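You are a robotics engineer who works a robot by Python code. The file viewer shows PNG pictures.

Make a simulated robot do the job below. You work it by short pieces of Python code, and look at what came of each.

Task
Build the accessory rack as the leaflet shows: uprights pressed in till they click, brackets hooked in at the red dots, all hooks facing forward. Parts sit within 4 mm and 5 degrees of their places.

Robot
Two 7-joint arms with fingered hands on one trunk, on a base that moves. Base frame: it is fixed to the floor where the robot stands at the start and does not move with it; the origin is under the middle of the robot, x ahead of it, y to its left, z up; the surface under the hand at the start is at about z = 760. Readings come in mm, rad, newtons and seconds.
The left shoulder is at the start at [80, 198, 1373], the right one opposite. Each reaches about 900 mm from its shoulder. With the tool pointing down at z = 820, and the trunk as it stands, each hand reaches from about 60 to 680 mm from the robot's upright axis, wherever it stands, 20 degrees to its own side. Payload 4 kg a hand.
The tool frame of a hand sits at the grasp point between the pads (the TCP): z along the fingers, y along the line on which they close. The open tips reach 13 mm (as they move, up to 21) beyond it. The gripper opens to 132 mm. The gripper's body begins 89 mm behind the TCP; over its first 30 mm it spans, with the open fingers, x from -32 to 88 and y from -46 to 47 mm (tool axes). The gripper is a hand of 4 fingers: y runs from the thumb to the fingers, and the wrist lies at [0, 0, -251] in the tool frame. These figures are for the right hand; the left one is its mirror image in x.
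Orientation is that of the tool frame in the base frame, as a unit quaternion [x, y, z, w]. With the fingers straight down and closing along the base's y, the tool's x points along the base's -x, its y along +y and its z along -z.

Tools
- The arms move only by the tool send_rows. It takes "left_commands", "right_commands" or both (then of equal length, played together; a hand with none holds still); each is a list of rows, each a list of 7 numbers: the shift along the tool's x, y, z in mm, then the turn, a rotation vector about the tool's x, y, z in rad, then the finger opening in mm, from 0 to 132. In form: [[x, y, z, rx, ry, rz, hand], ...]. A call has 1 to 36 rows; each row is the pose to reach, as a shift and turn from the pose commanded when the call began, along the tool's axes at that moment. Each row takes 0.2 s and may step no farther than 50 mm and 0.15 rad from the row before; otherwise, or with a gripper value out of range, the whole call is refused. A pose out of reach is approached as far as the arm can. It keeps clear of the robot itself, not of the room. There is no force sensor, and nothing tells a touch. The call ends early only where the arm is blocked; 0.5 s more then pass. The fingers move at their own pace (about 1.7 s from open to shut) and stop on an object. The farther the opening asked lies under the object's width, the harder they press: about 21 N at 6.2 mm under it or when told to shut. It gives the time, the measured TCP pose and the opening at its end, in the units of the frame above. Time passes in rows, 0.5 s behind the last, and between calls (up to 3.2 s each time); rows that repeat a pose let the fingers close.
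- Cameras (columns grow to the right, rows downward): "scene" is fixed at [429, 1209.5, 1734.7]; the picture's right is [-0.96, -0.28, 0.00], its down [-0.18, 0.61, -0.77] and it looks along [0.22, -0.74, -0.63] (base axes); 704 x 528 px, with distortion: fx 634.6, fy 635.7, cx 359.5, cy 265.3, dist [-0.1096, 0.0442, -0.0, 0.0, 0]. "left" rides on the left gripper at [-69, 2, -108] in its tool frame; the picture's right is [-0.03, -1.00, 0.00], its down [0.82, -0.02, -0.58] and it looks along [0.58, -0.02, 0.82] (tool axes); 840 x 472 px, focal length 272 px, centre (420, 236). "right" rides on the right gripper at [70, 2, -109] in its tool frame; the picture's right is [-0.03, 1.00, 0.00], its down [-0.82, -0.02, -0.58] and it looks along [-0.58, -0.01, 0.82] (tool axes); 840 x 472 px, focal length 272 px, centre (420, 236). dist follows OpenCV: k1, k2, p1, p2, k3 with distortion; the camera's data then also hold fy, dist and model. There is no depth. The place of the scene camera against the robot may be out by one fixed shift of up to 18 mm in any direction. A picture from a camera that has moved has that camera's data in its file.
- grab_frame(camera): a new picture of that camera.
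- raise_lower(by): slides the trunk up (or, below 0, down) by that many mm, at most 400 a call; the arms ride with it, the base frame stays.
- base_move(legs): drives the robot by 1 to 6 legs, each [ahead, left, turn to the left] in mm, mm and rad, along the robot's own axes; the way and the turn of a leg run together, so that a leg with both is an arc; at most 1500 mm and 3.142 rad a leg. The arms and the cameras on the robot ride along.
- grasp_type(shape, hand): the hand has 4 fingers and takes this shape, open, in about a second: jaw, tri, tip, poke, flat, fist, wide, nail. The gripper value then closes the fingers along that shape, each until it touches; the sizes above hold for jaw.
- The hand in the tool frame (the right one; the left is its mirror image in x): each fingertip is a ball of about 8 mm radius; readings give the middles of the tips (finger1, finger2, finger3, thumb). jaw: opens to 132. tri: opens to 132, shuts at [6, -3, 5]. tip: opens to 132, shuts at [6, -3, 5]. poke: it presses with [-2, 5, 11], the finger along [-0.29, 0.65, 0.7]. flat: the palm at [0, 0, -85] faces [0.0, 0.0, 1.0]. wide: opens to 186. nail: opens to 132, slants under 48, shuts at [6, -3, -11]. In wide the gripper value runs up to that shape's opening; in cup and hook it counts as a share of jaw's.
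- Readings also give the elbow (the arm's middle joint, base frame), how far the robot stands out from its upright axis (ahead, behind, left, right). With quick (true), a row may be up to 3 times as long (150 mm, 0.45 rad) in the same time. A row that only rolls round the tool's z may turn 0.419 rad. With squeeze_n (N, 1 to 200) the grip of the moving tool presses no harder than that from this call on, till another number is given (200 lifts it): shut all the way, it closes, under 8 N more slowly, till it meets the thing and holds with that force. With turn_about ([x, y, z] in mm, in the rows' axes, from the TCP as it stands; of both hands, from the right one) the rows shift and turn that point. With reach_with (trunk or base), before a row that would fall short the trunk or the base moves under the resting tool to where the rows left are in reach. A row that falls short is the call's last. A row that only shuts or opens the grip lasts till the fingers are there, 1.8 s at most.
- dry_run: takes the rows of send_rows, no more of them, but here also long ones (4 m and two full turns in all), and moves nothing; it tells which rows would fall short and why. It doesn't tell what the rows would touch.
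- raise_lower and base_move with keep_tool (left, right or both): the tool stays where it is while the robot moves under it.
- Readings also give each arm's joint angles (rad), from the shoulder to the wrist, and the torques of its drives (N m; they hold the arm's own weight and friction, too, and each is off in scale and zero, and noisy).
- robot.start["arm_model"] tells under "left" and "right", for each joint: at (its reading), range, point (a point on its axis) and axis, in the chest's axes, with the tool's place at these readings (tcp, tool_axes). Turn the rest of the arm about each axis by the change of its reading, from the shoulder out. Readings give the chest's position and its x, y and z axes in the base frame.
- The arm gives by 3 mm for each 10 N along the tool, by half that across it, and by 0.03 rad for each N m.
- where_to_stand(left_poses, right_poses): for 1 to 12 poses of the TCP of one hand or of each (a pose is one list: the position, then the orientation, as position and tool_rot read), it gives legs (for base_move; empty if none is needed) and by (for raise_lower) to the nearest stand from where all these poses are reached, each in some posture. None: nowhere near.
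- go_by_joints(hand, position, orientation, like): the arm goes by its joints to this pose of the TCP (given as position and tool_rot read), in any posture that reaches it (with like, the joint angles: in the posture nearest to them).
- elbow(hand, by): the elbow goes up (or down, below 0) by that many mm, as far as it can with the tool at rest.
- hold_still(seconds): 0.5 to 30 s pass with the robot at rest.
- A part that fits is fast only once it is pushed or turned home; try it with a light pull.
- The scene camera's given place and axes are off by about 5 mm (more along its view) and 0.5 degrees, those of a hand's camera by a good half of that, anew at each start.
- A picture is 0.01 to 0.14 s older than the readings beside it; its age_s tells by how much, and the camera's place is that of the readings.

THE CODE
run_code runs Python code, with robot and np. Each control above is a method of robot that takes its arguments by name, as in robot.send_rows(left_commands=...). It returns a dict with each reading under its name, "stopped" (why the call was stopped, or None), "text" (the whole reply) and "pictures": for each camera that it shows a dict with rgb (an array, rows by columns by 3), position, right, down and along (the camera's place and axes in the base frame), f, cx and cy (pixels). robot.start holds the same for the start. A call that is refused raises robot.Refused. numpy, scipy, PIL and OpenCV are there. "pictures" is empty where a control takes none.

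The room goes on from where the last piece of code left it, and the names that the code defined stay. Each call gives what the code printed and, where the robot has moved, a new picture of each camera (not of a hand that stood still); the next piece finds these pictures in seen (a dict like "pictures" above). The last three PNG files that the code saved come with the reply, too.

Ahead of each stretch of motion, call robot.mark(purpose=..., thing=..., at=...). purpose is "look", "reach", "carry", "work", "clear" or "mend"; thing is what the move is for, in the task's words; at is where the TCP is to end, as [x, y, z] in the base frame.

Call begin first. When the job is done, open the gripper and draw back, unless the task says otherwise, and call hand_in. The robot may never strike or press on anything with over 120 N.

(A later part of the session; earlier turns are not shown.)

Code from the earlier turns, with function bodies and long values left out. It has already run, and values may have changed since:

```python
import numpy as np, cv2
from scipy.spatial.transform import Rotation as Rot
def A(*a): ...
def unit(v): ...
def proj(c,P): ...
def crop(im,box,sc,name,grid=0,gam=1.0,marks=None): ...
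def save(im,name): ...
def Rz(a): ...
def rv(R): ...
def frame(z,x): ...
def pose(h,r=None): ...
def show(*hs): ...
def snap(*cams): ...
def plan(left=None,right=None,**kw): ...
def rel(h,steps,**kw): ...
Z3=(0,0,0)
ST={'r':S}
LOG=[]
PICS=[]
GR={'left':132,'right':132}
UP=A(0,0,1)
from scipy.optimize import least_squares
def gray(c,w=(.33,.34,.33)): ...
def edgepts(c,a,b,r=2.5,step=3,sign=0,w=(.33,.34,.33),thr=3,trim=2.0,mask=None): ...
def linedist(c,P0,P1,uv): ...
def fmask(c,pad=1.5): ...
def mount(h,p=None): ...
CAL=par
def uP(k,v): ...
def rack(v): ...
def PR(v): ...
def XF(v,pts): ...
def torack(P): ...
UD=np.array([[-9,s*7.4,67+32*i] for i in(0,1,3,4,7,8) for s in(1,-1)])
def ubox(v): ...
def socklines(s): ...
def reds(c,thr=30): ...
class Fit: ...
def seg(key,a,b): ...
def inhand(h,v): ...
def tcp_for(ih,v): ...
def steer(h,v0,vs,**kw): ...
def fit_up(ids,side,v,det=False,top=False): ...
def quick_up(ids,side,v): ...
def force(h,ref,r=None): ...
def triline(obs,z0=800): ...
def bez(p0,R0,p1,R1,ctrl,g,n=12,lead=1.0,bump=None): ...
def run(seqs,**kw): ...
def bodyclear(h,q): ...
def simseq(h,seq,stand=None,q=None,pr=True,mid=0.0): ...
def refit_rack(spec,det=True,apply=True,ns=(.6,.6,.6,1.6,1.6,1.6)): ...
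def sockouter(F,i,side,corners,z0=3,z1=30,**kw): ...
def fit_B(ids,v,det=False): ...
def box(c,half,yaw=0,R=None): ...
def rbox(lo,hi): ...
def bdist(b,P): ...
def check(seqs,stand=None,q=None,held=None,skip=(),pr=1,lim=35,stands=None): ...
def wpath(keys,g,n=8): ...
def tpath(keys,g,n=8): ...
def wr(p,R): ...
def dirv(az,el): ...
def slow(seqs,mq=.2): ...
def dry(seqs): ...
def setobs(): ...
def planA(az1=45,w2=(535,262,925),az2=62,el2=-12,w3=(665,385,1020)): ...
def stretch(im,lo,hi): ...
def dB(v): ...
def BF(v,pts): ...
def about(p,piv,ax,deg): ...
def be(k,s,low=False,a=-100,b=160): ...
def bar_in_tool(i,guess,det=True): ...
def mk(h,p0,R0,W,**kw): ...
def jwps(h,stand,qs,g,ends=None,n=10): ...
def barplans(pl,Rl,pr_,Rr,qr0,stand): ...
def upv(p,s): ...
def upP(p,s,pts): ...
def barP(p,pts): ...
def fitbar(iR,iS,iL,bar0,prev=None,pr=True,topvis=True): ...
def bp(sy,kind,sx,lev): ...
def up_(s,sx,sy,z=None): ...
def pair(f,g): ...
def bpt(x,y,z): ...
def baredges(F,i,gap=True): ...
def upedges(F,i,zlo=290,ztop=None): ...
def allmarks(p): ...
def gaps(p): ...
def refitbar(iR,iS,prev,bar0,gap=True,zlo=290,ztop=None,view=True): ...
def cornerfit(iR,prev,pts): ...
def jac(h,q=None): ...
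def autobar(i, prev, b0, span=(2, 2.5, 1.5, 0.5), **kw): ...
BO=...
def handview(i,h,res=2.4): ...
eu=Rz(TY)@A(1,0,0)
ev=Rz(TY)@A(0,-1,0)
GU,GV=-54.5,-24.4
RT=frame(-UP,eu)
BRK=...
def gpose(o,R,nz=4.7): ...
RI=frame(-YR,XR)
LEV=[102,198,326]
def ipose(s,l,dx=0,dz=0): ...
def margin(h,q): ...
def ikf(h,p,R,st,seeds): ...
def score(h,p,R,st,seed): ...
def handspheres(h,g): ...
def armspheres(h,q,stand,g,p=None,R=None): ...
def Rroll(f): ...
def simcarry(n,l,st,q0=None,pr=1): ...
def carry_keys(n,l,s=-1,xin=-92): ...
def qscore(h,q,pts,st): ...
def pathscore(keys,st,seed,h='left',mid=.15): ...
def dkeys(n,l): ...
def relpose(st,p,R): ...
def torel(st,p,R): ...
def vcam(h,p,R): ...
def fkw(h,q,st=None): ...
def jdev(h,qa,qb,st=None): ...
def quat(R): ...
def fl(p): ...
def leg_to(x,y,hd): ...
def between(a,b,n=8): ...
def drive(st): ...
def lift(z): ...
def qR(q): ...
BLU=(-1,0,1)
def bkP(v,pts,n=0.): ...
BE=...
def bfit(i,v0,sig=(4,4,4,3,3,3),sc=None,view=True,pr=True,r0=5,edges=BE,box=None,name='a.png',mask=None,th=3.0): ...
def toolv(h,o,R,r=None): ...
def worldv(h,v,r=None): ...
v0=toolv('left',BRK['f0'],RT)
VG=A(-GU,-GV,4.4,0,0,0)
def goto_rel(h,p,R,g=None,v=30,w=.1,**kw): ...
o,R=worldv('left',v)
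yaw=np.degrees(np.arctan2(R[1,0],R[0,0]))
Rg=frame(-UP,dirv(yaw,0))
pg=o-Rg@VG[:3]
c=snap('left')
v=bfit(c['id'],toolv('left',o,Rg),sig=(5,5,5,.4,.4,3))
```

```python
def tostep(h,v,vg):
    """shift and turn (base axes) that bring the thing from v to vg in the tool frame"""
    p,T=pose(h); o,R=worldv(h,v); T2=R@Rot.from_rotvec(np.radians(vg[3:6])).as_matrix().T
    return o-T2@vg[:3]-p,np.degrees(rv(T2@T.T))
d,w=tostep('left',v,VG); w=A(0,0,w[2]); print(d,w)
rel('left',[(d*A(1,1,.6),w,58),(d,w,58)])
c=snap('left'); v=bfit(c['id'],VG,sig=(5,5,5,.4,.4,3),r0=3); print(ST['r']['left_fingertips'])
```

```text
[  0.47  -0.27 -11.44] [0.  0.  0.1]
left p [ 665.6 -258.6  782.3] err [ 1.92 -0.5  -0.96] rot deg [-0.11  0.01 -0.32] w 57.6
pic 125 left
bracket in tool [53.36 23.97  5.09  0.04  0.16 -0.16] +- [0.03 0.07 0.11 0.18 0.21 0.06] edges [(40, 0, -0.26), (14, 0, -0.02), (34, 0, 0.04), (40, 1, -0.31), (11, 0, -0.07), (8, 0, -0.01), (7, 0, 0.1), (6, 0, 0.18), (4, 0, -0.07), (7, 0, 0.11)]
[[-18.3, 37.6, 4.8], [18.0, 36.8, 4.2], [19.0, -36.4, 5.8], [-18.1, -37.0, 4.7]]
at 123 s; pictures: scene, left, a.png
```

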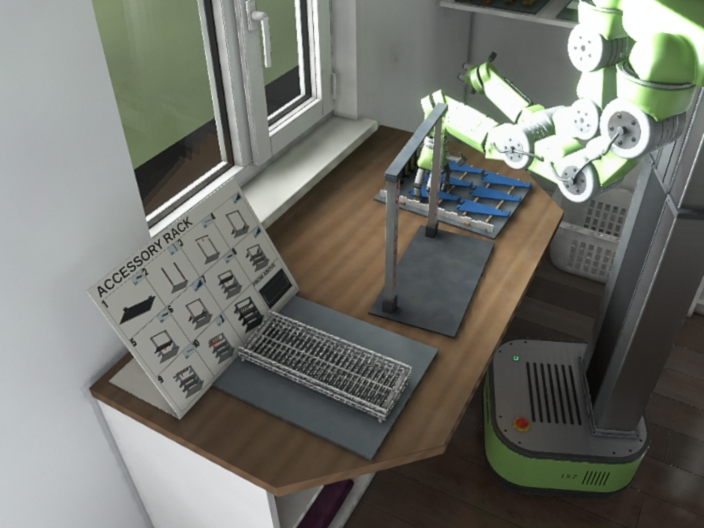

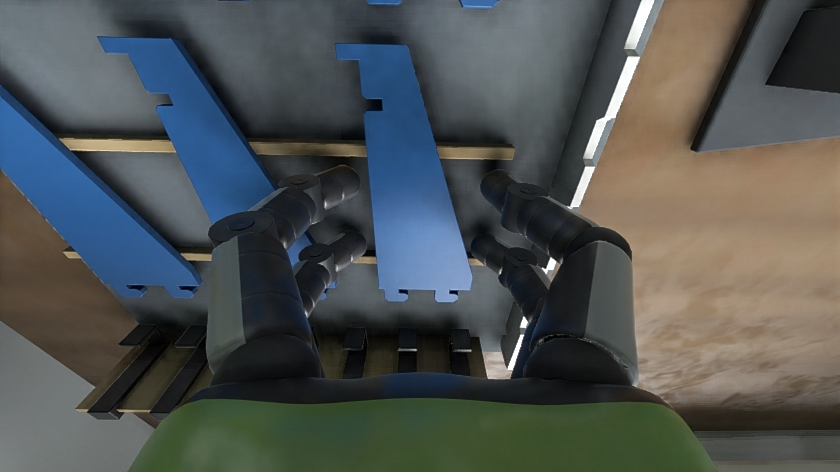

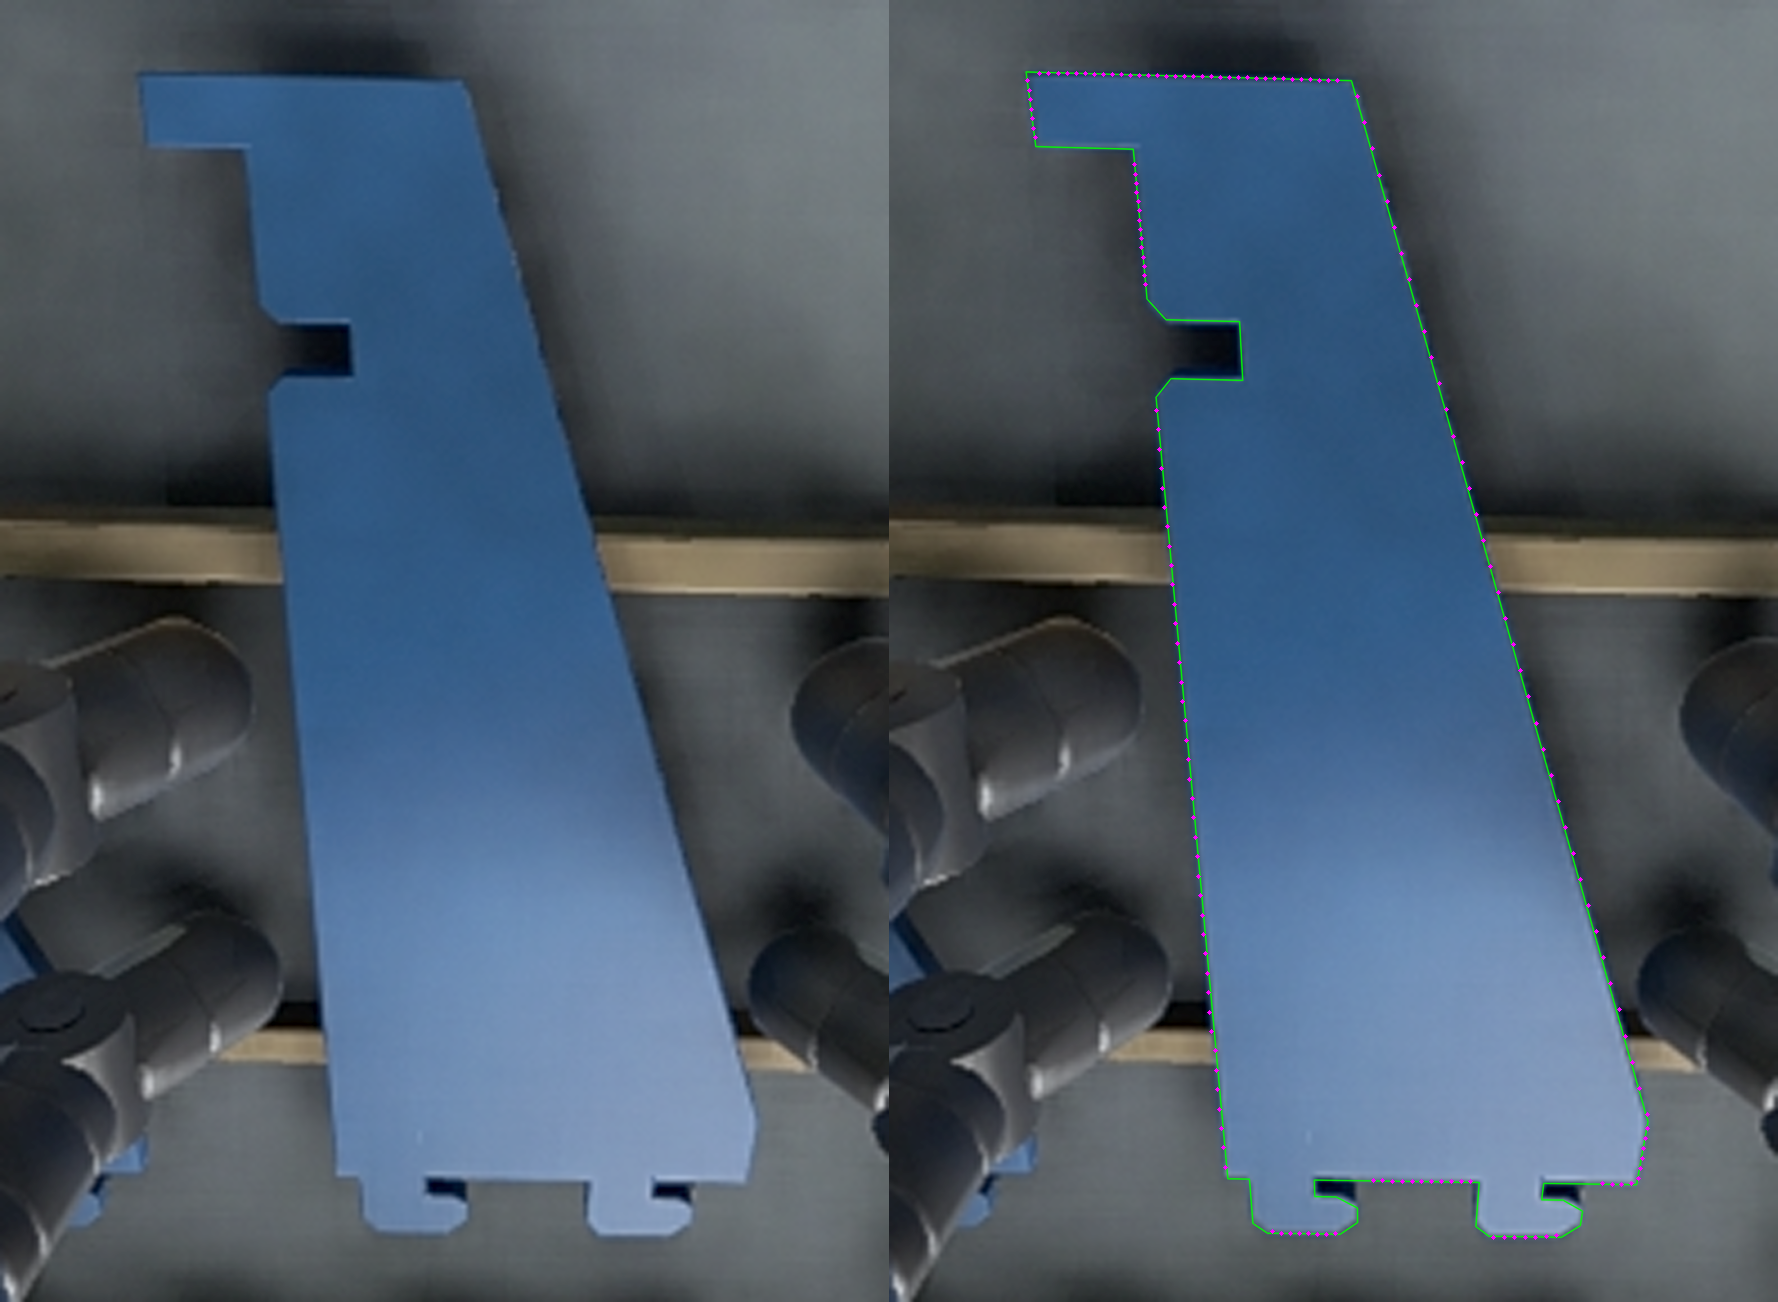

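```python
d=A(0,0,-.7)-.6*eu+.3*UP*0-.4*ev
rel('left',[(d,Z3,58),(d,Z3,0)],squeeze_n=6)
print(ST['r']['left_fingertips'])
c=snap('left'); v=bfit(c['id'],VG,sig=(5,5,5,4,4,4),r0=5)
```

```text
left p [ 663.7 -256.5  782. ] err [ 0.5   1.06 -0.56] rot deg [ 0.01  0.11 -0.32] w 36.1
[[-17.6, 28.5, 5.5], [17.9, 31.4, 4.8], [17.5, -29.1, 5.4], [-17.8, -19.6, 5.5]]
pic 126 left
bracket in tool [53.92 27.74  4.53  0.15  0.13  4.87] +- [0.06 0.08 0.12 0.2  0.18 0.05] edges [(24, 0, -0.37), (14, 0, -0.06), (34, 1, 0.23), (32, 0, -0.16), (11, 0, -0.16), (8, 0, -0.02), (7, 0, 0.13), (6, 0, 0.17), (4, 0, -0.21), (7, 0, 0.13)]
at 125 s; pictures: scene, left, a.png
```

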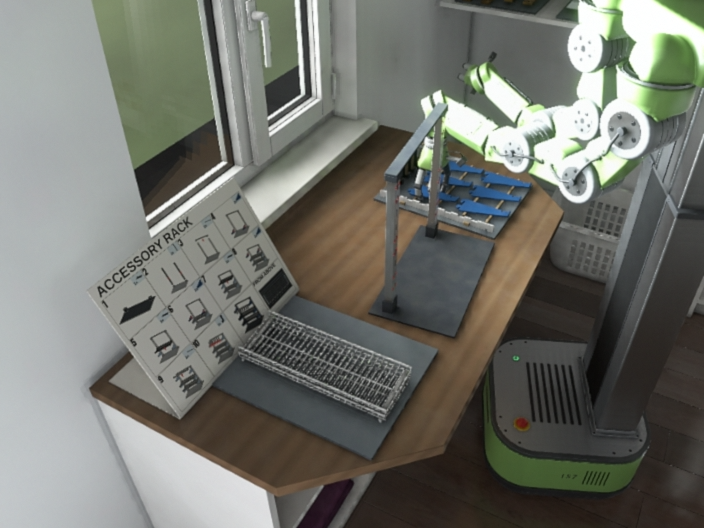

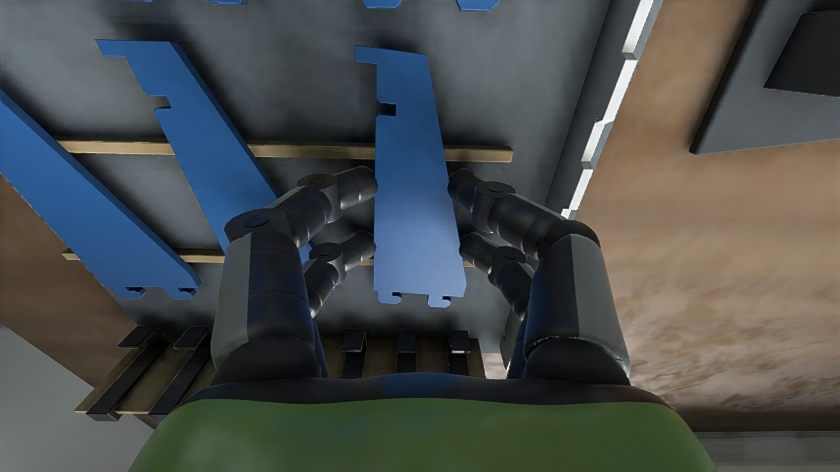

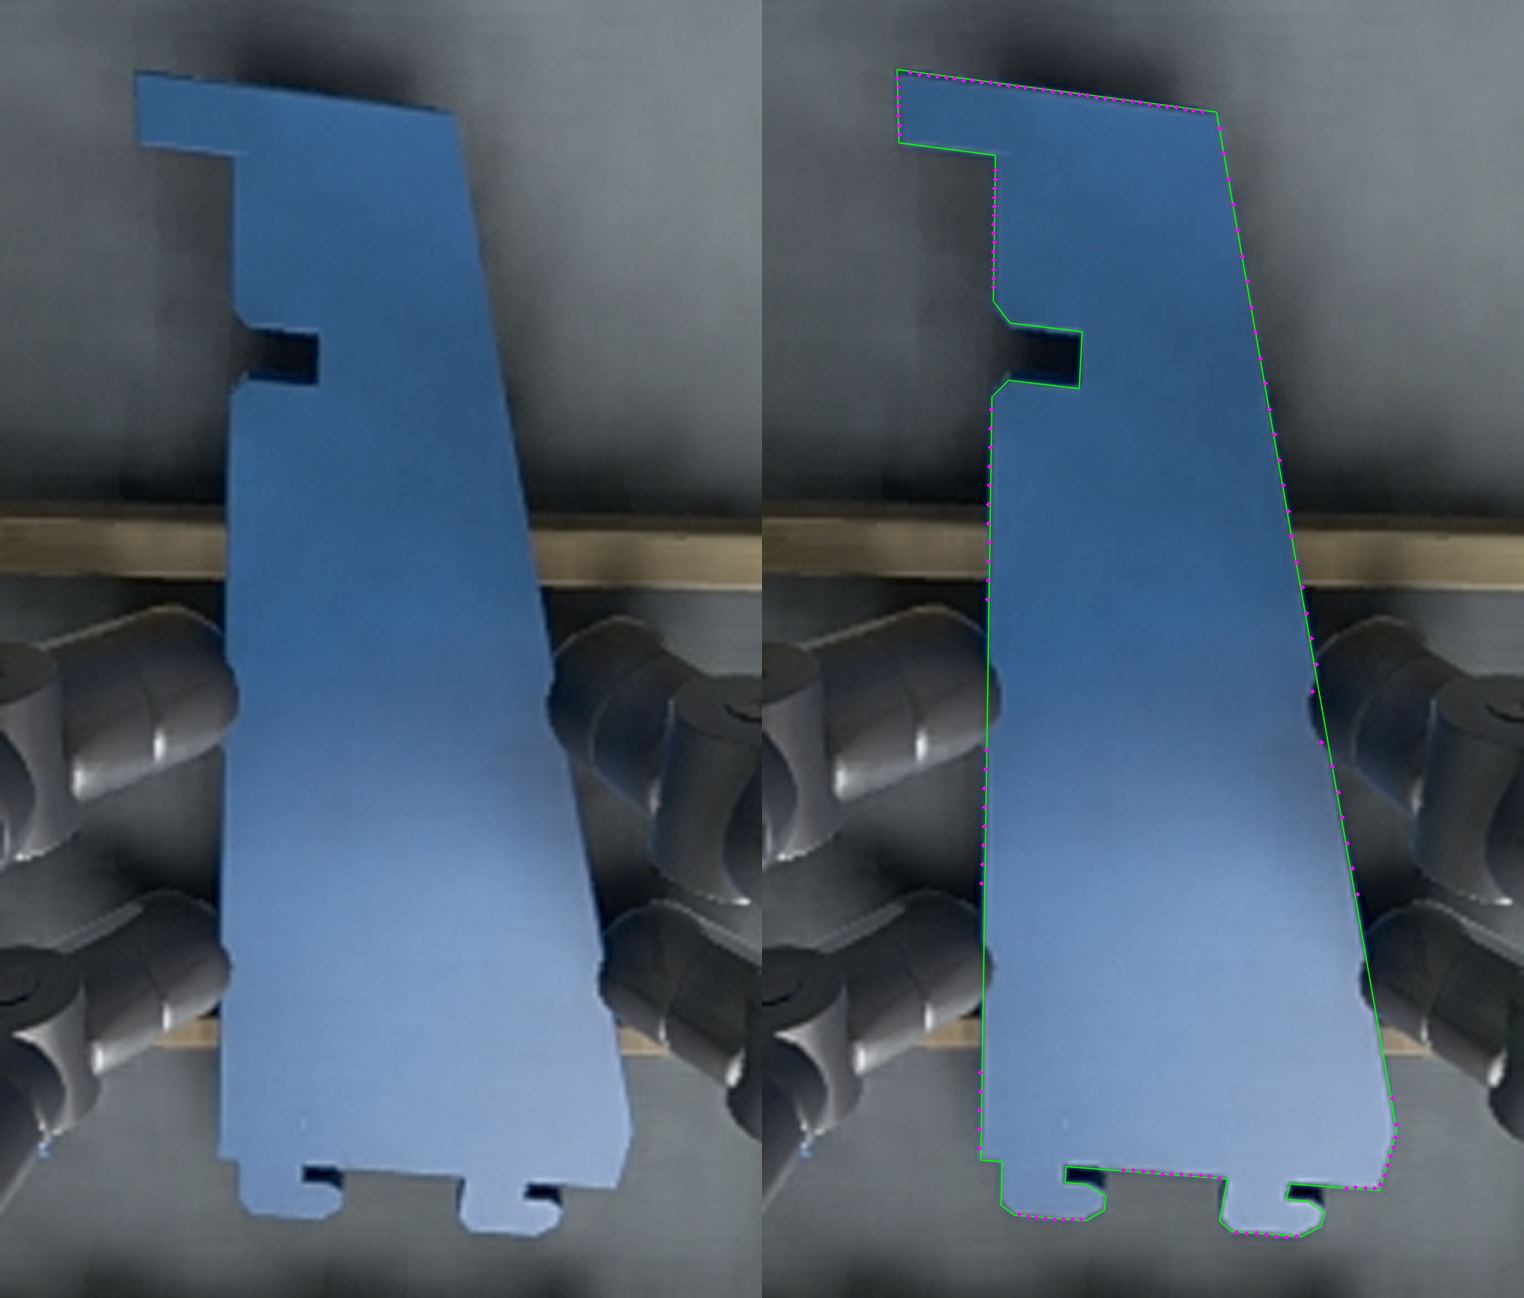

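```python
robot.mark(purpose='carry',thing='bracket',at=fl(ipose(-1,0)[0]))
rel('left',[(A(0,0,z),Z3,0) for z in(4,11,21,33,43,48)])
print(ST['r']['left_fingertips'])
c=snap('left'); v=bfit(c['id'],v,sig=(5,5,5,4,4,4),r0=5); show('left')
```

```text
left p [ 663.3 -256.7  829.2] err [ 0.1   0.86 -1.36] rot deg [-0.11  0.01 -0.32] w 35.1
[[-17.6, 28.5, 5.5], [17.9, 31.4, 4.8], [18.2, -29.9, 4.6], [-17.8, -19.6, 5.5]]
pic 127 left
bracket in tool [54.04 27.86  5.53  0.18 -0.68  5.03] +- [0.06 0.08 0.11 0.18 0.17 0.05] edges [(24, 0, -0.16), (14, 0, 0.06), (34, 1, 0.1), (31, 0, -0.01), (11, 0, -0.05), (8, 0, 0.01), (7, 0, -0.06), (6, 0, 0.19), (4, 0, 0.01), (7, 0, 0.01)]
left p [ 663.3 -256.7  829.2] x [0.9651, -0.2618, 0.0003] z [-0.0003, -0.002, -1.0] w 35.1 q [-0.86  0.47  0.91  0.31  0.7  -2.08 -0.44] elb [423.3, -59.4, 1080.4]
t 126.6 stand [ 190.7 -113.4   10.  1229.1]
at 127 s; pictures: scene, left, a.png
```

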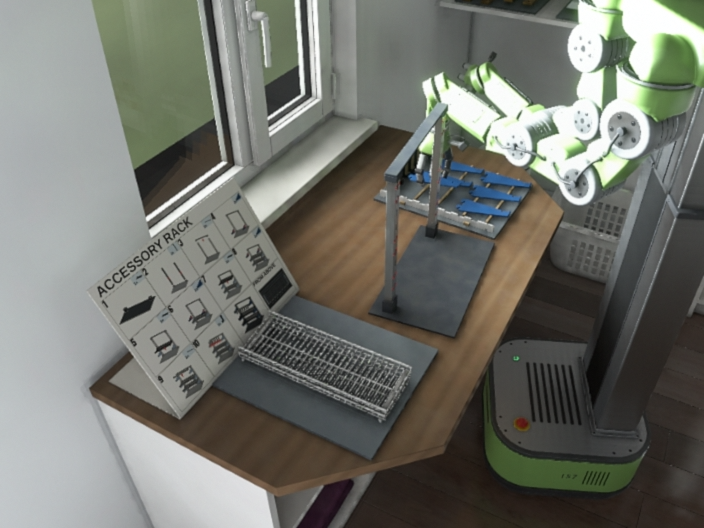

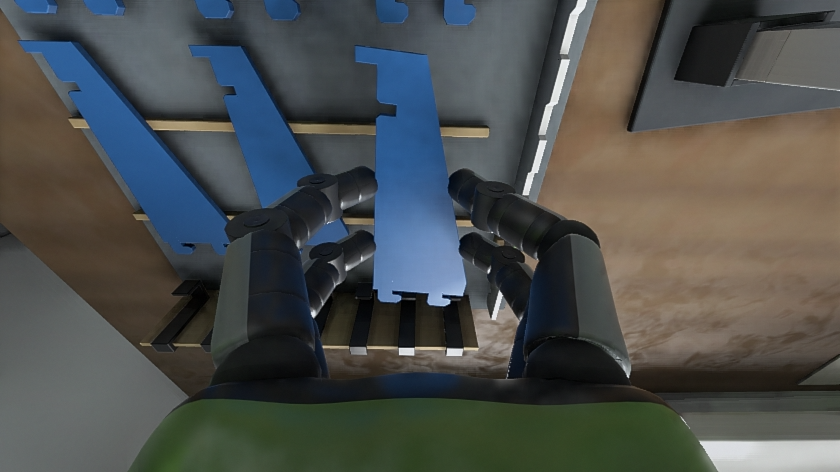

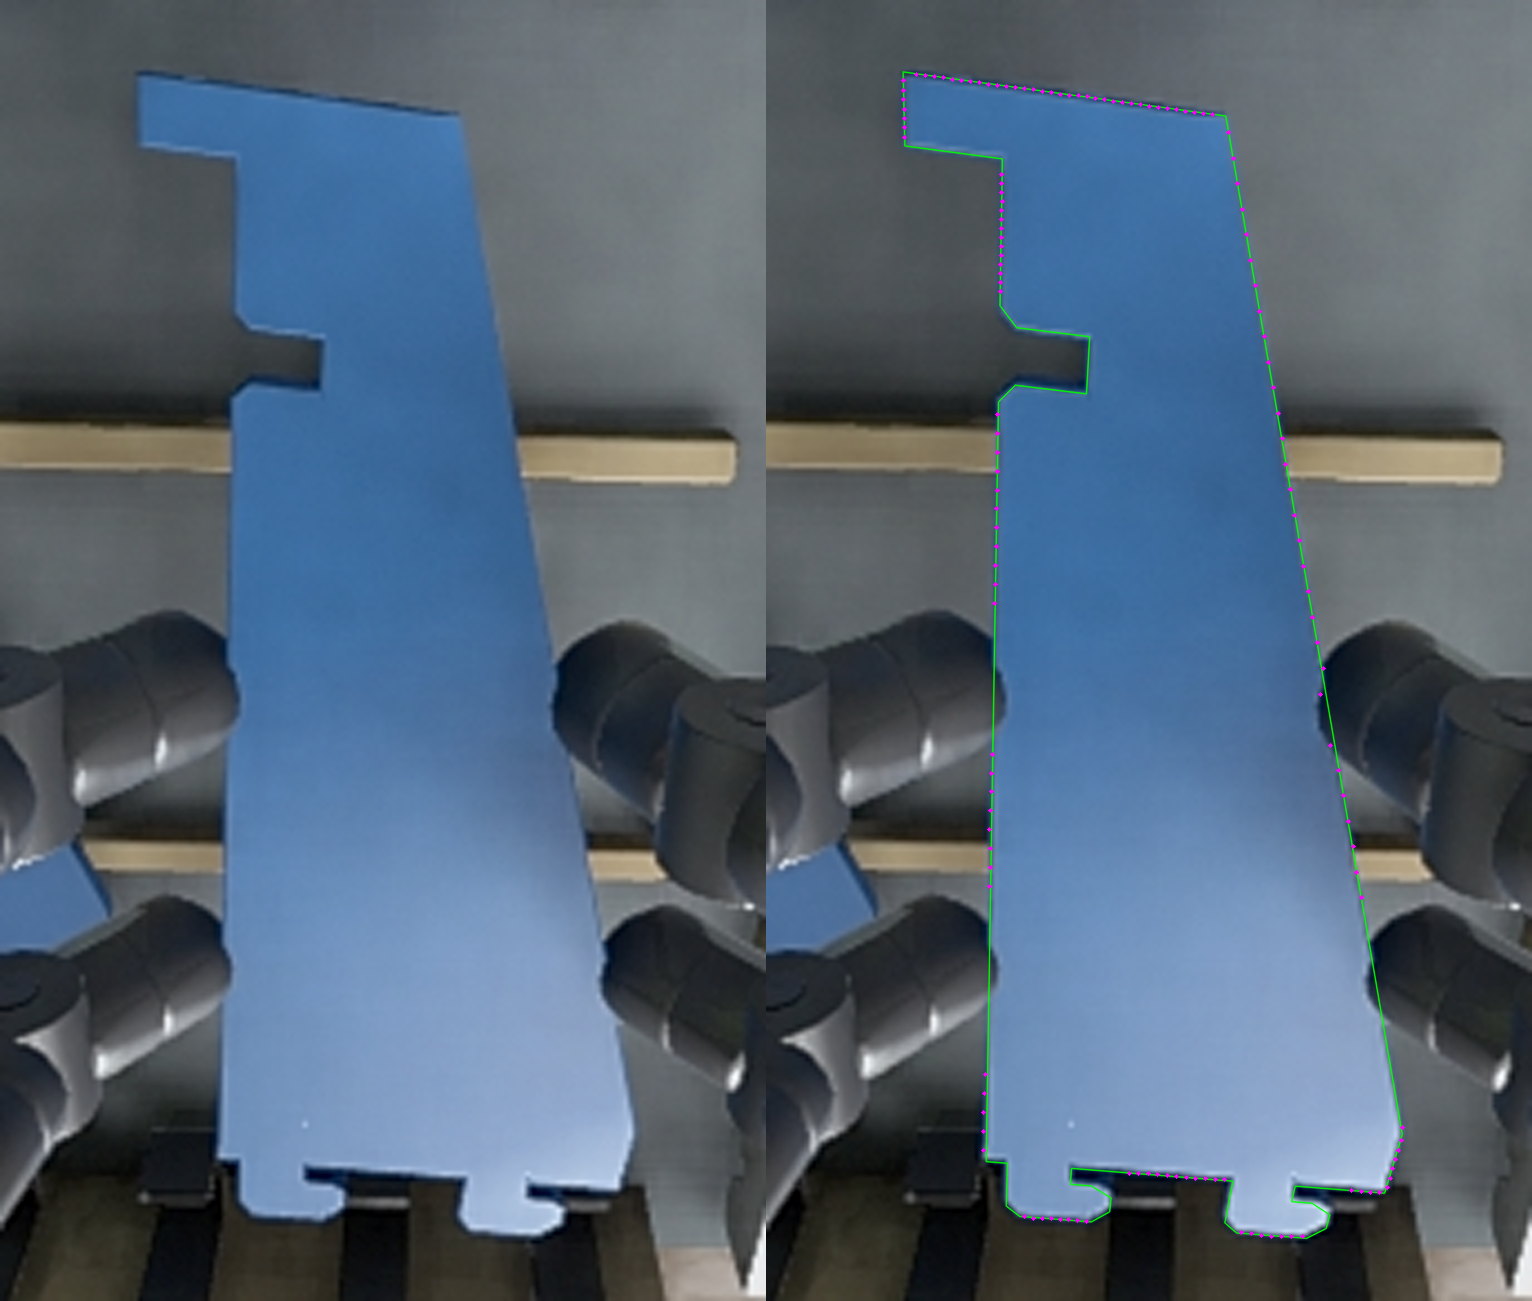

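```python
dI=np.abs(PICS[126]['rgb'].astype(int)-PICS[127]['rgb']).sum(2); save(np.hstack([crop(np.dstack([gray(PICS[126]),gray(PICS[127]),gray(PICS[127])]).astype(np.uint8),(330,30,500,320),4,None)]),'a.png')
def hpose(v,o,R):
    """tool pose for the held thing (v in the tool frame) at o,R"""
    T=R@Rot.from_rotvec(np.radians(v[3:6])).as_matrix().T; return o-T@v[:3],T
def bpose(s,l,dx=0,dz=0,dy=0): return rack((-9+dx,150*s+1.5+dy,LEV[l]+dz)),RI
def heldb(v): return np.c_[bkP(v,[(-123,6),(-123,-16),(-60,-2),(-60,-38),(-2,-2),(-2,-55),(8,-6),(8,-47),(8,-15),(8,-38)],1.5),np.full(10,3)]
vh=A(54,27.8,4.8,.15,-.1,5.0)
p0,R0=pose('left'); pe,Re=hpose(vh,*bpose(-1,0,-24,8))
def Rmix(Ra,Rb,f): return Rot.from_rotvec(rv(Rb@Ra.T)*f).as_matrix()@Ra
for keys in ([(p0,R0),(A(590,-268,845),Rmix(R0,Re,.06)),(A(528,-255,858),Rmix(R0,Re,.45)),(A(520,-190,862),Rmix(R0,Re,.88)),(A(530,-110,858),Rmix(R0,Re,.99)),(pe,Re)],
             [(p0,R0),(A(585,-290,848),Rmix(R0,Re,.1)),(A(525,-290,862),Rmix(R0,Re,.55)),(A(522,-215,862),Rmix(R0,Re,.92)),(A(535,-120,858),Rmix(R0,Re,1)),(pe,Re)]):
    sq=plan(left=tpath(keys,0),v=32,w=.1); Q,info,W=check(sq,held={'left':heldb(vh)},lim=30)
print(pe)
```

```text
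left rows 21 {'err': 0.02, 'dq': 0.16, 'q6': 1.76, 'lim': 0.39} q [ 0.08 -0.44  1.18  0.54  2.43 -2.48 -0.83]
  clear: left/column 11@19; left/held/upR 13@20; left/wrist/upR 13@8; left/wrist/bar 24@7; left/finger/rail 27@15; left/held/sockR 28@20; arms 100@(8, 'held', 'elbow')
left rows 22 {'err': 0.02, 'dq': 0.14, 'q6': 1.64, 'lim': 0.38} q [ 0.08 -0.43  1.12  0.6   2.44 -2.48 -0.8 ]
  clear: left/held/upR 13@21; left/column 13@20; left/wrist/upR 14@9; left/finger/rail 20@16; left/held/sockR 28@21; arms 74@(10, 'held', 'elbow')
[543.32 -68.59 853.24]
at 127 s; pictures: a.png
```

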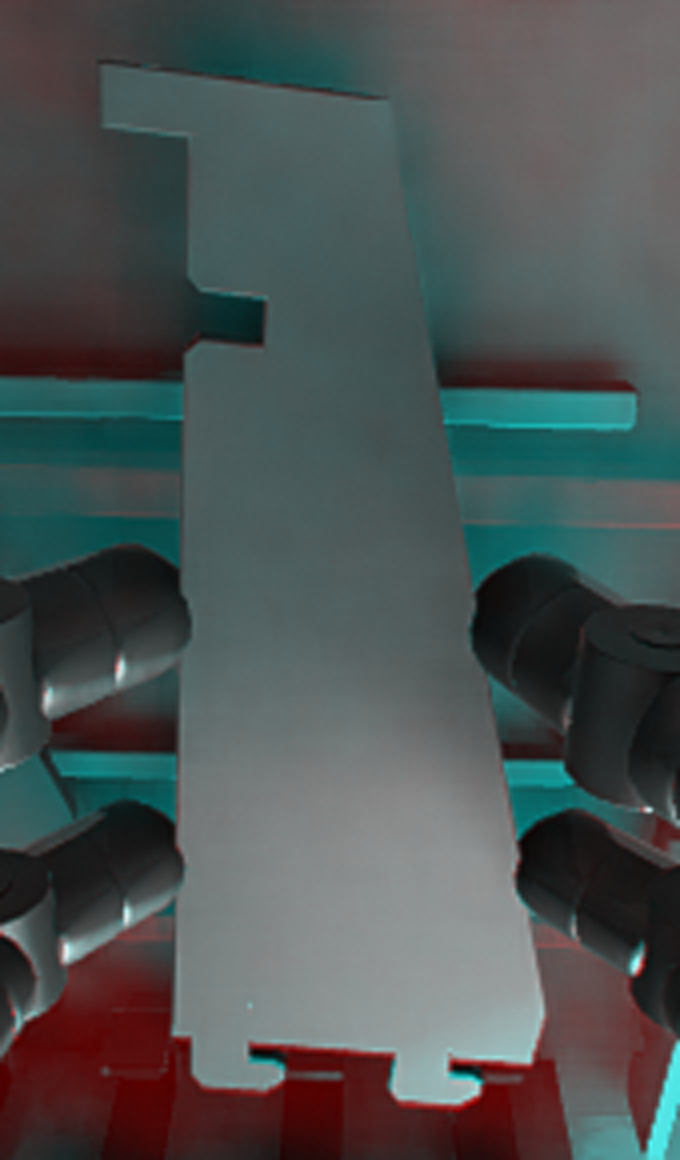

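```python
pe,Re=hpose(vh,*bpose(-1,0,-19,8))
keys=[(p0,R0),(A(580,-292,850),Rmix(R0,Re,.08)),(A(516,-292,866),Rmix(R0,Re,.55)),(A(517,-215,867),Rmix(R0,Re,.92)),(A(537,-120,860),Rmix(R0,Re,1)),(pe,Re)]
sq=plan(left=tpath(keys,0),v=32,w=.1); Q,info,W=check(sq,held={'left':heldb(vh)},lim=30)
if W[('left','column')][0]>14 and dry(sq):
    run(sq); show('left'); print(bodyclear('left',ST['r']['left_joint angles']),ST['r']['left_fingertips'])
    c=snap('left'); v=bfit(c['id'],v,sig=(5,5,5,4,4,4),r0=5)
```

```text
left rows 23 {'err': 0.02, 'dq': 0.14, 'q6': 1.63, 'lim': 0.39} q [ 0.07 -0.41  1.11  0.59  2.44 -2.47 -0.81]
  clear: left/held/upR 7@22; left/column 15@21; left/wrist/upR 23@10; left/held/sockR 24@22; left/finger/rail 24@17; arms 66@(10, 'held', 'elbow')
DRY ['every row is in reach']
left err [0.31 0.87 1.26] rot deg [0.22 0.1  0.58] w 35.3
left p [548.6 -68.3 854.5] x [0.9907, -0.1028, -0.0892] z [-0.1033, -0.9946, -0.001] w 35.3 q [ 0.07 -0.41  1.09  0.64  2.43 -2.45 -0.81] elb [294.2, 111.4, 965.6]
t 131.6 stand [ 188.7 -110.8   10.  1228.8]
16.605349641943217 [[-17.8, 27.3, 5.3], [17.9, 31.4, 4.8], [18.2, -30.1, 4.5], [-17.8, -19.6, 5.5]]
pic 128 left
bracket in tool [54.31 28.06  5.01 -0.28  0.35  5.43] +- [0.07 0.07 0.13 0.22 0.2  0.05] edges [(24, 0, -0.05), (13, 0, -0.28), (33, 1, 0.13), (27, 0, -0.18), (11, 0, -0.16), (8, 0, 0.05), (7, 0, 0.21), (6, 0, -0.04), (4, 0, -0.25), (7, 0, 0.27)]
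at 132 s; pictures: scene, left, a.png
```

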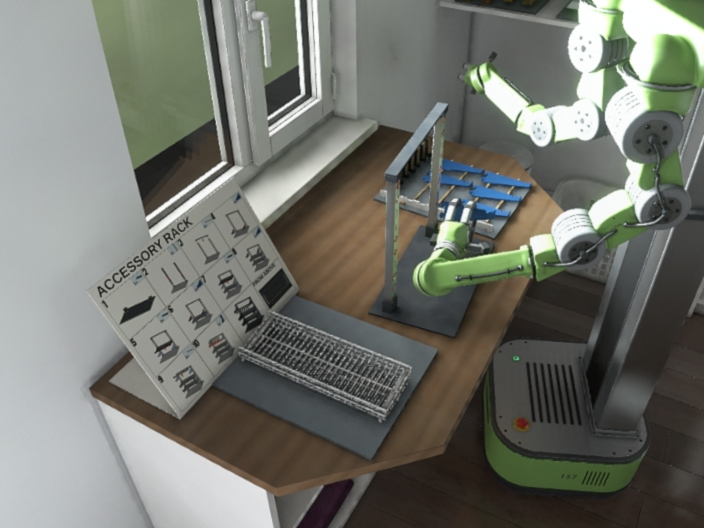

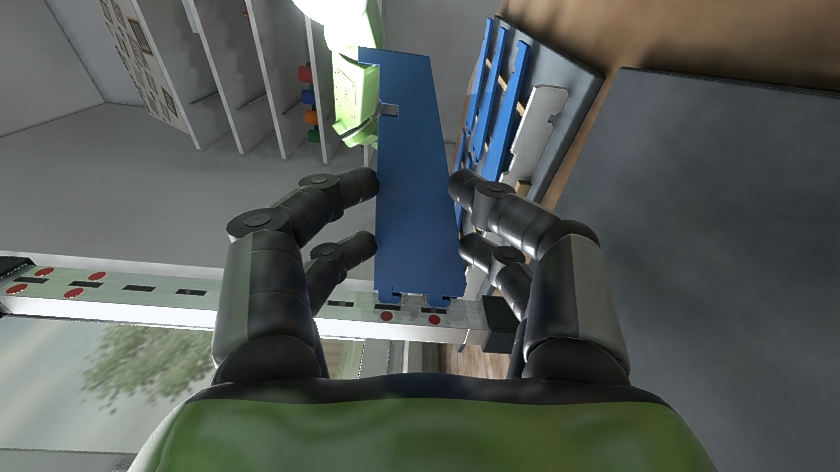

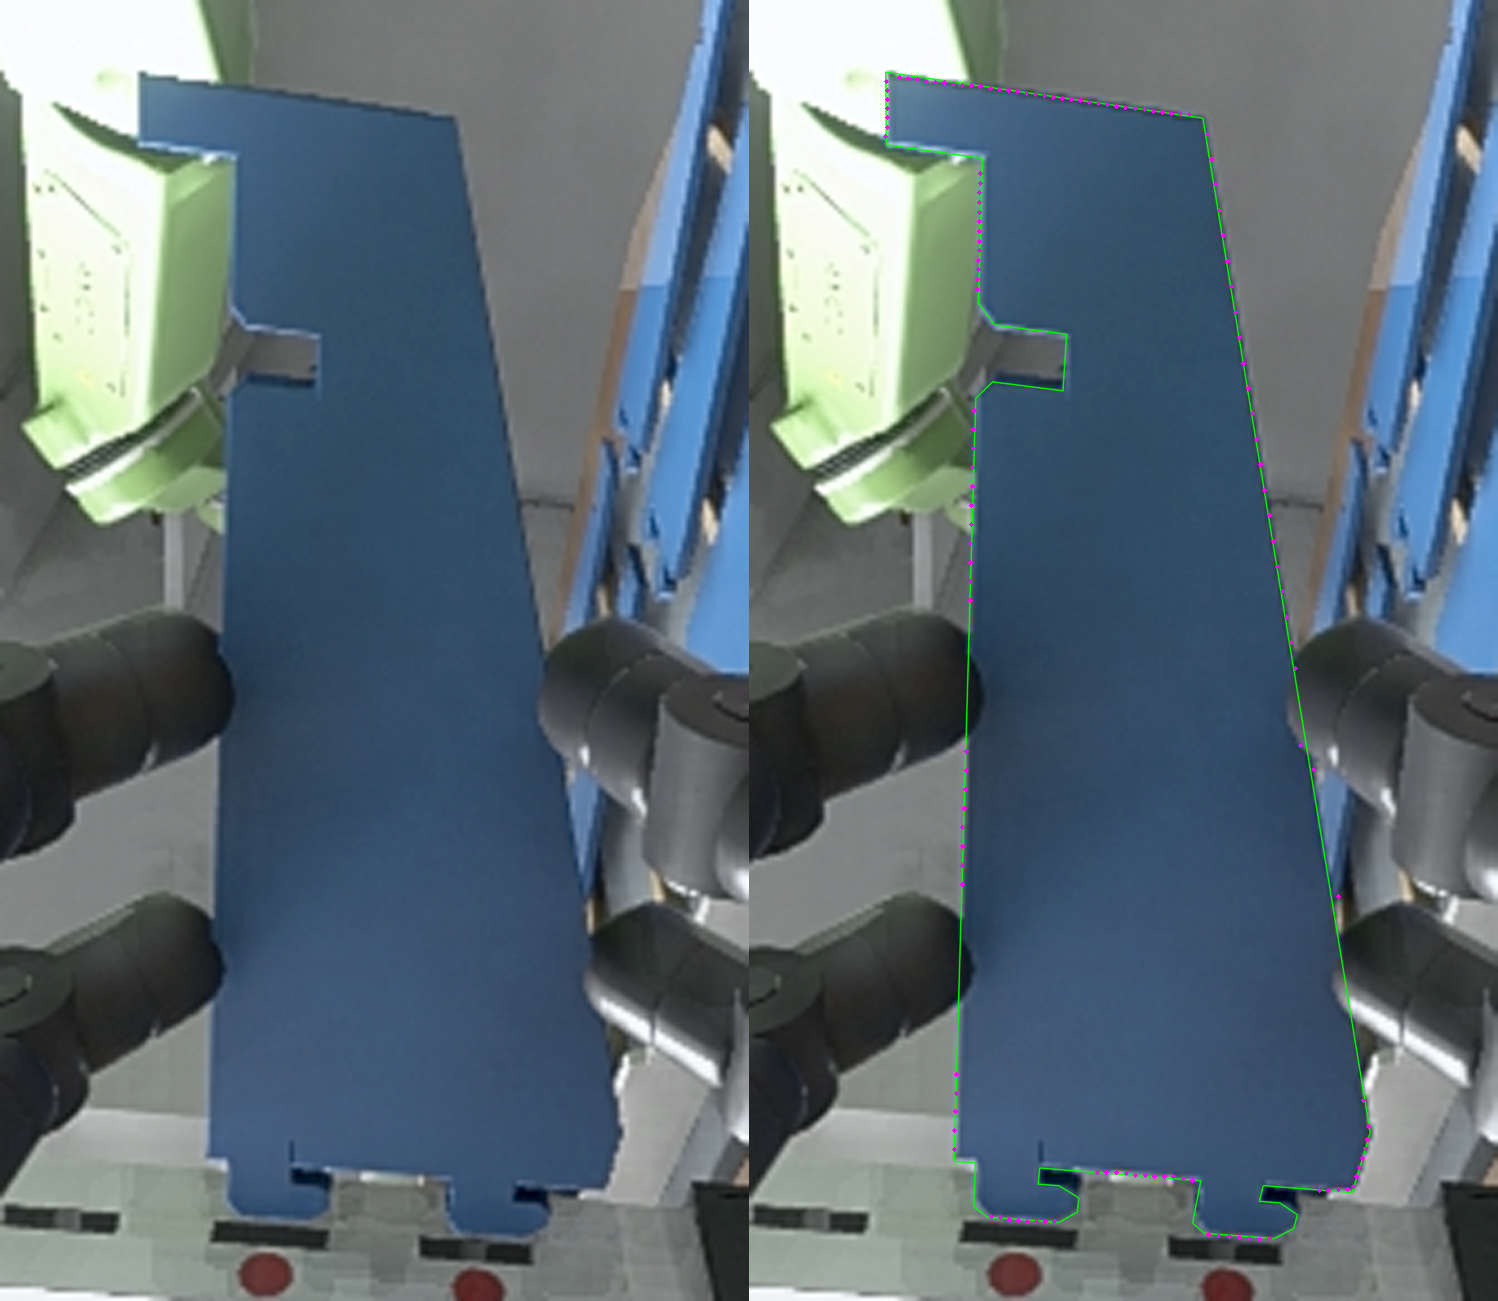

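```python
def RV(v): return Rot.from_rotvec(np.radians(v[3:6])).as_matrix()
def VP(v,pts): return np.array(pts,float)@RV(v).T+v[:3]
def ufit(i,s,vb=None,pr=True,l=0,view=True,name='b.png',zr=(38,335)):
    """upright in the tool frame; its frame: rack axes, origin on its axis at the plate. Gives (t,R)"""
    c=PICS[i]; h=c['name']; M=mount(h); m=fmask(c,pad=1).copy(); p,T=pose(h,c['read'])
    if vb is not None:
        mm=np.zeros(m.shape,np.uint8); cv2.fillPoly(mm,[np.round(proj(M,bkP(vb,BO))).astype(np.int32),],1); cv2.fillPoly(mm,[np.round(proj(M,bkP(vb,BO,3))).astype(np.int32),],1); m|=cv2.dilate(mm,np.ones((5,5)))>0
    zc=LEV[l]-19; R0=T.T@Rz(CAL['rack'][3]); t0=T.T@(rack((0,150*s,zc))-p)
    P=lambda x,pts:(np.array(pts,float)-[0,0,zc])@(R0@Rot.from_rotvec(np.radians(x[3:6])).as_matrix()).T+t0+x[:3]
    x=np.zeros(6); d=reds(c,thr=22); d=d[d[:,2]>=12]; sig=A(4,4,4,.6,.6,.6)
    for it,(md,rr) in enumerate(((14,0),(5,2.5),(3,1.6))):
        uv=proj(M,P(x,UD)); D=[]
        for q in d:
            e=np.linalg.norm(uv-q[:2],axis=1); j=np.argmin(e)
            ring=proj(M,P(x,UD[j]+np.c_[np.zeros(8),4.3*np.cos(np.arange(8)*np.pi/4),4.3*np.sin(np.arange(8)*np.pi/4)]))+q[:2]-uv[j]
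            if e[j]<md and all(0<=a<839 and 0<=b<471 and not m[int(round(b)),int(round(a))] for a,b in ring): D.append((j,q[:2]))
        O=[]
        if rr:
            for cx,cy,sd in((-9,12.5,.5),(-9,-12.5,.5),(9,12.5,.5)):
                Z=np.linspace(*zr,13); u=proj(M,P(x,[[cx,cy,z] for z in Z]))
                e=np.concatenate([edgepts(c,u[k],u[k+1],r=rr,thr=2,step=5,trim=1,mask=m) for k in range(12)])
                if len(e)>3: O.append(([[cx,cy,0],[cx,cy,350]],e,sd*np.sqrt(max(1,len(e)/5))))
            for k in range(9):
                z=67+32*k
                for sy in(1,-1):
                    L=[[-9,2.05*sy,z-8],[-9,2.05*sy,z+8]]; u=proj(M,P(x,L)); t=unit(u[1]-u[0]); sg=np.sign((proj(M,P(x,[-9,4*sy,z-8]))-u[0])@A(-t[1],t[0]))
                    e=edgepts(c,u[0],u[1],r=min(rr,2),sign=sg,thr=6,step=3,trim=.5,mask=m)
                    if len(e)>2: O.append((L,e,.25*np.sqrt(len(e)/2)))
                for sz in(1,-1):
                    L=[[-9,-1.2,z+9*sz],[-9,1.2,z+9*sz]]; u=proj(M,P(x,L)); t=unit(u[1]-u[0]); sg=np.sign((proj(M,P(x,[-9,-1.2,z+12*sz]))-u[0])@A(-t[1],t[0]))
                    e=edgepts(c,u[0],u[1],r=min(rr,2),sign=sg,thr=6,step=1,trim=.1,mask=m)
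                    if len(e)>1: O.append((L,e,.35*np.sqrt(len(e))))
        def f(x):
            r=[np.ravel(proj(M,P(x,UD[j]))-q)/.3 for j,q in D]+[linedist(M,*P(x,L),e)/sd for L,e,sd in O]+[x/sig]
            return np.concatenate(r)
        sol=least_squares(f,x,loss='cauchy' if it else 'linear',f_scale=1.5); x=sol.x
    R=R0@Rot.from_rotvec(np.radians(x[3:6])).as_matrix(); t=P(x,[0,0,0])
    if pr: print('upright: shift (rack axes)',R0.T@x[:3],'turn',x[3:],'+-',np.sqrt(np.diag(np.linalg.inv(sol.jac.T@sol.jac))),'dots',len(D),'edges',len(O),'med',np.median(np.abs(sol.fun)).round(2))
    if view:
        L=[P(x,np.linspace([cx,cy,0],[cx,cy,350],12)) for cx,cy in((-9,12.5),(-9,-12.5),(9,12.5))]+[P(x,[[-9,a,67+32*k+b] for a,b in((2.05,9),(2.05,-9),(-2.05,-9),(-2.05,9),(2.05,9))]) for k in range(9)]
        mk=[proj(M,a) for a in L]+list(proj(M,P(x,UD)))+([proj(M,bkP(vb,np.r_[BO,BO[:1]]))] if vb is not None else [])
        u=proj(M,P(x,[-9,0,zc])); bx=(u[0]-70,u[1]-35,u[0]+70,u[1]+28)
        save(np.vstack([crop(c,bx,11,None,gam=.7),crop(c,bx,11,None,gam=.7,marks=mk)]),name)
    return t,R
def relb(vb,U,l,pr=True):
    """hook tips (mid-plane) against the slots: gap before the face, side error, height over the seat"""
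    t,R=U; H=(bkP(vb,[(11,-10.5),(11,-42.5),(0,0),(0,-57),(-125,0)],1.5)-t)@R
    out=A([[H[0,0]+9,H[0,1],H[0,2]+10.5-LEV[l]],[H[1,0]+9,H[1,1],H[1,2]+42.5-LEV[l]]]); ang=np.degrees(rv(R.T@RV(vb)@frame((0,-1,0),(1,0,0)).T))
    if pr: print('hooks (depth in, y, z over seat)',out[0],out[1],'turn',ang,'root gap',-9-H[2,0].round(2),-9-H[3,0].round(2))
    return out,ang
vb=A(54.2,28.0,4.9,0,.1,5.4); vb=v.copy()
U=ufit(128,-1,vb); relb(vb,U,0);
```

```text
upright: shift (rack axes) [ 1.98 -1.72  2.8 ] turn [ 0.11 -0.12 -0.18] +- [0.35 0.1  0.29 0.07 0.09 0.37] dots 6 edges 26 med 0.2
hooks (depth in, y, z over seat) [-9.23  3.04  6.66] [-9.13  2.87  6.66] turn [-0.31 -0.19  1.23] root gap 20.27 20.08
at 132 s; pictures: b.png
```

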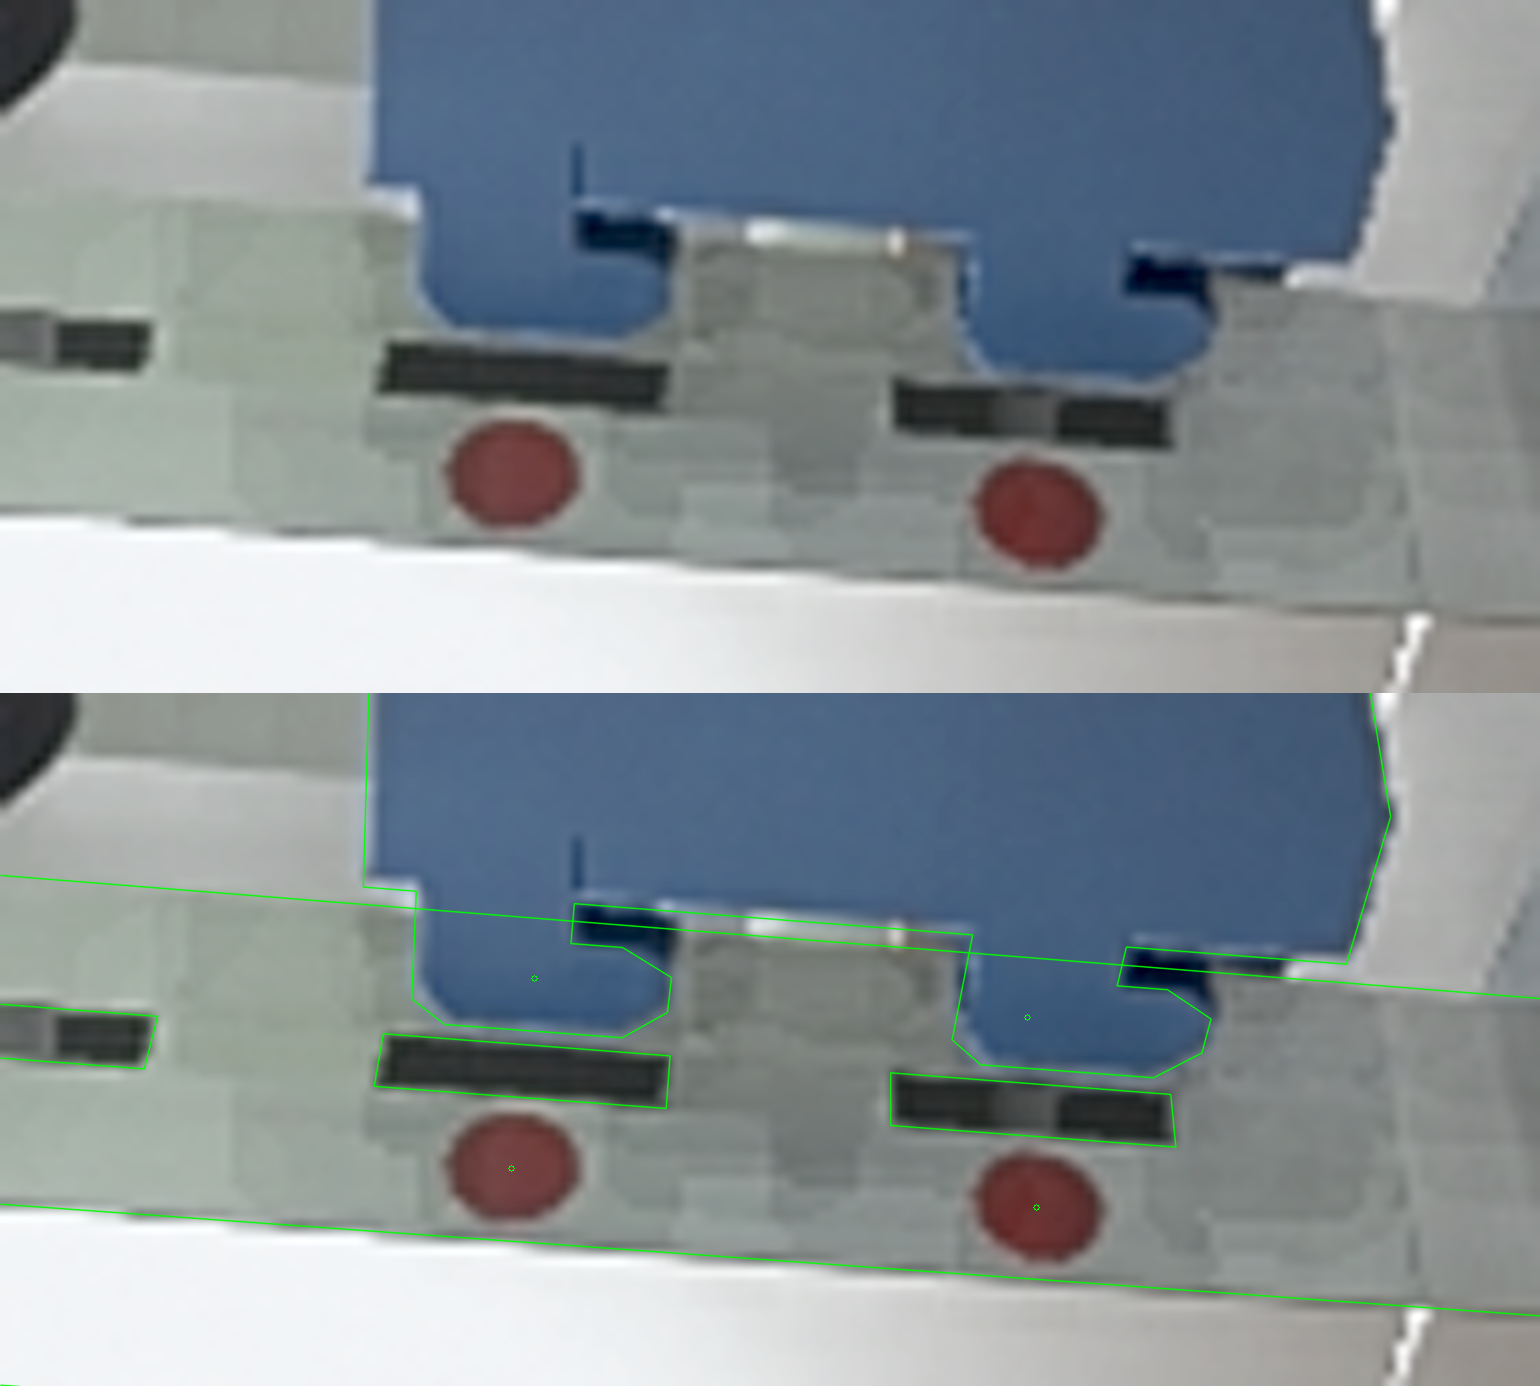

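```python
UZ=2.8
def bpose(s,l,dx=0,dz=0,dy=0): return rack((-9+dx,150*s+1.5+dy,LEV[l]+UZ+dz)),RI
def bstep(vb,U,l,tgt,k=(1,1,1),turn=Z3,h='left'):
    """shift and turn of the TCP (base axes) that put the hook tips at tgt=(depth,y,z over seat)"""
    out,ang=relb(vb,U,l,False); p,T=pose(h); Rw=T@U[1]; m=out.mean(0)
    w=Rw@(A(turn)-ang*A(k)); Hm=T@bkP(vb,[(11,-26.5)],1.5)[0]
    return Rw@(A(tgt)-m)-(Rot.from_rotvec(np.radians(w)).as_matrix()@Hm-Hm),w
def look(s,l,vb,r0=3,sig=(3,3,.5,.7,.5,3),pull=None):
    c=snap('left'); v0=vb.copy()
    if pull is not None: v0[2:5]=pull
    vb=bfit(c['id'],v0,sig=sig,r0=r0,view=False,pr=False); print('in hand',vb); U=ufit(c['id'],s,vb,l=l); relb(vb,U,l); return vb,U
d,w=bstep(vb,U,0,(-1.3,0,7.5),k=(.7,1,.8)); print(d,w)
robot.mark(purpose='work',thing='bracket',at=fl(hpose(vb,*bpose(-1,0))[0]))
rel('left',[(d*.6,w*.6,0),(d,w,0)])
vb,U=look(-1,0,vb)
```

```text
[ 7.73 -2.74  1.1 ] [ 0.24  0.16 -0.98]
left p [556.1 -73.4 854.8] err [ 0.09 -1.49  0.46] rot deg [-0.08 -0.06  0.27] w 35.3
pic 129 left
in hand [54.33 27.96  4.58 -0.85  0.31  5.43]
upright: shift (rack axes) [ 1.7  -3.17  2.15] turn [ 0.05 -0.22 -0.32] +- [0.4  0.12 0.33 0.09 0.11 0.39] dots 5 edges 24 med 0.22
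hooks (depth in, y, z over seat) [-1.   -0.92  7.53] [-0.95 -1.41  7.53] turn [-0.89 -0.09  0.07] root gap 12.02 11.93
at 132 s; pictures: scene, left, b.png
```

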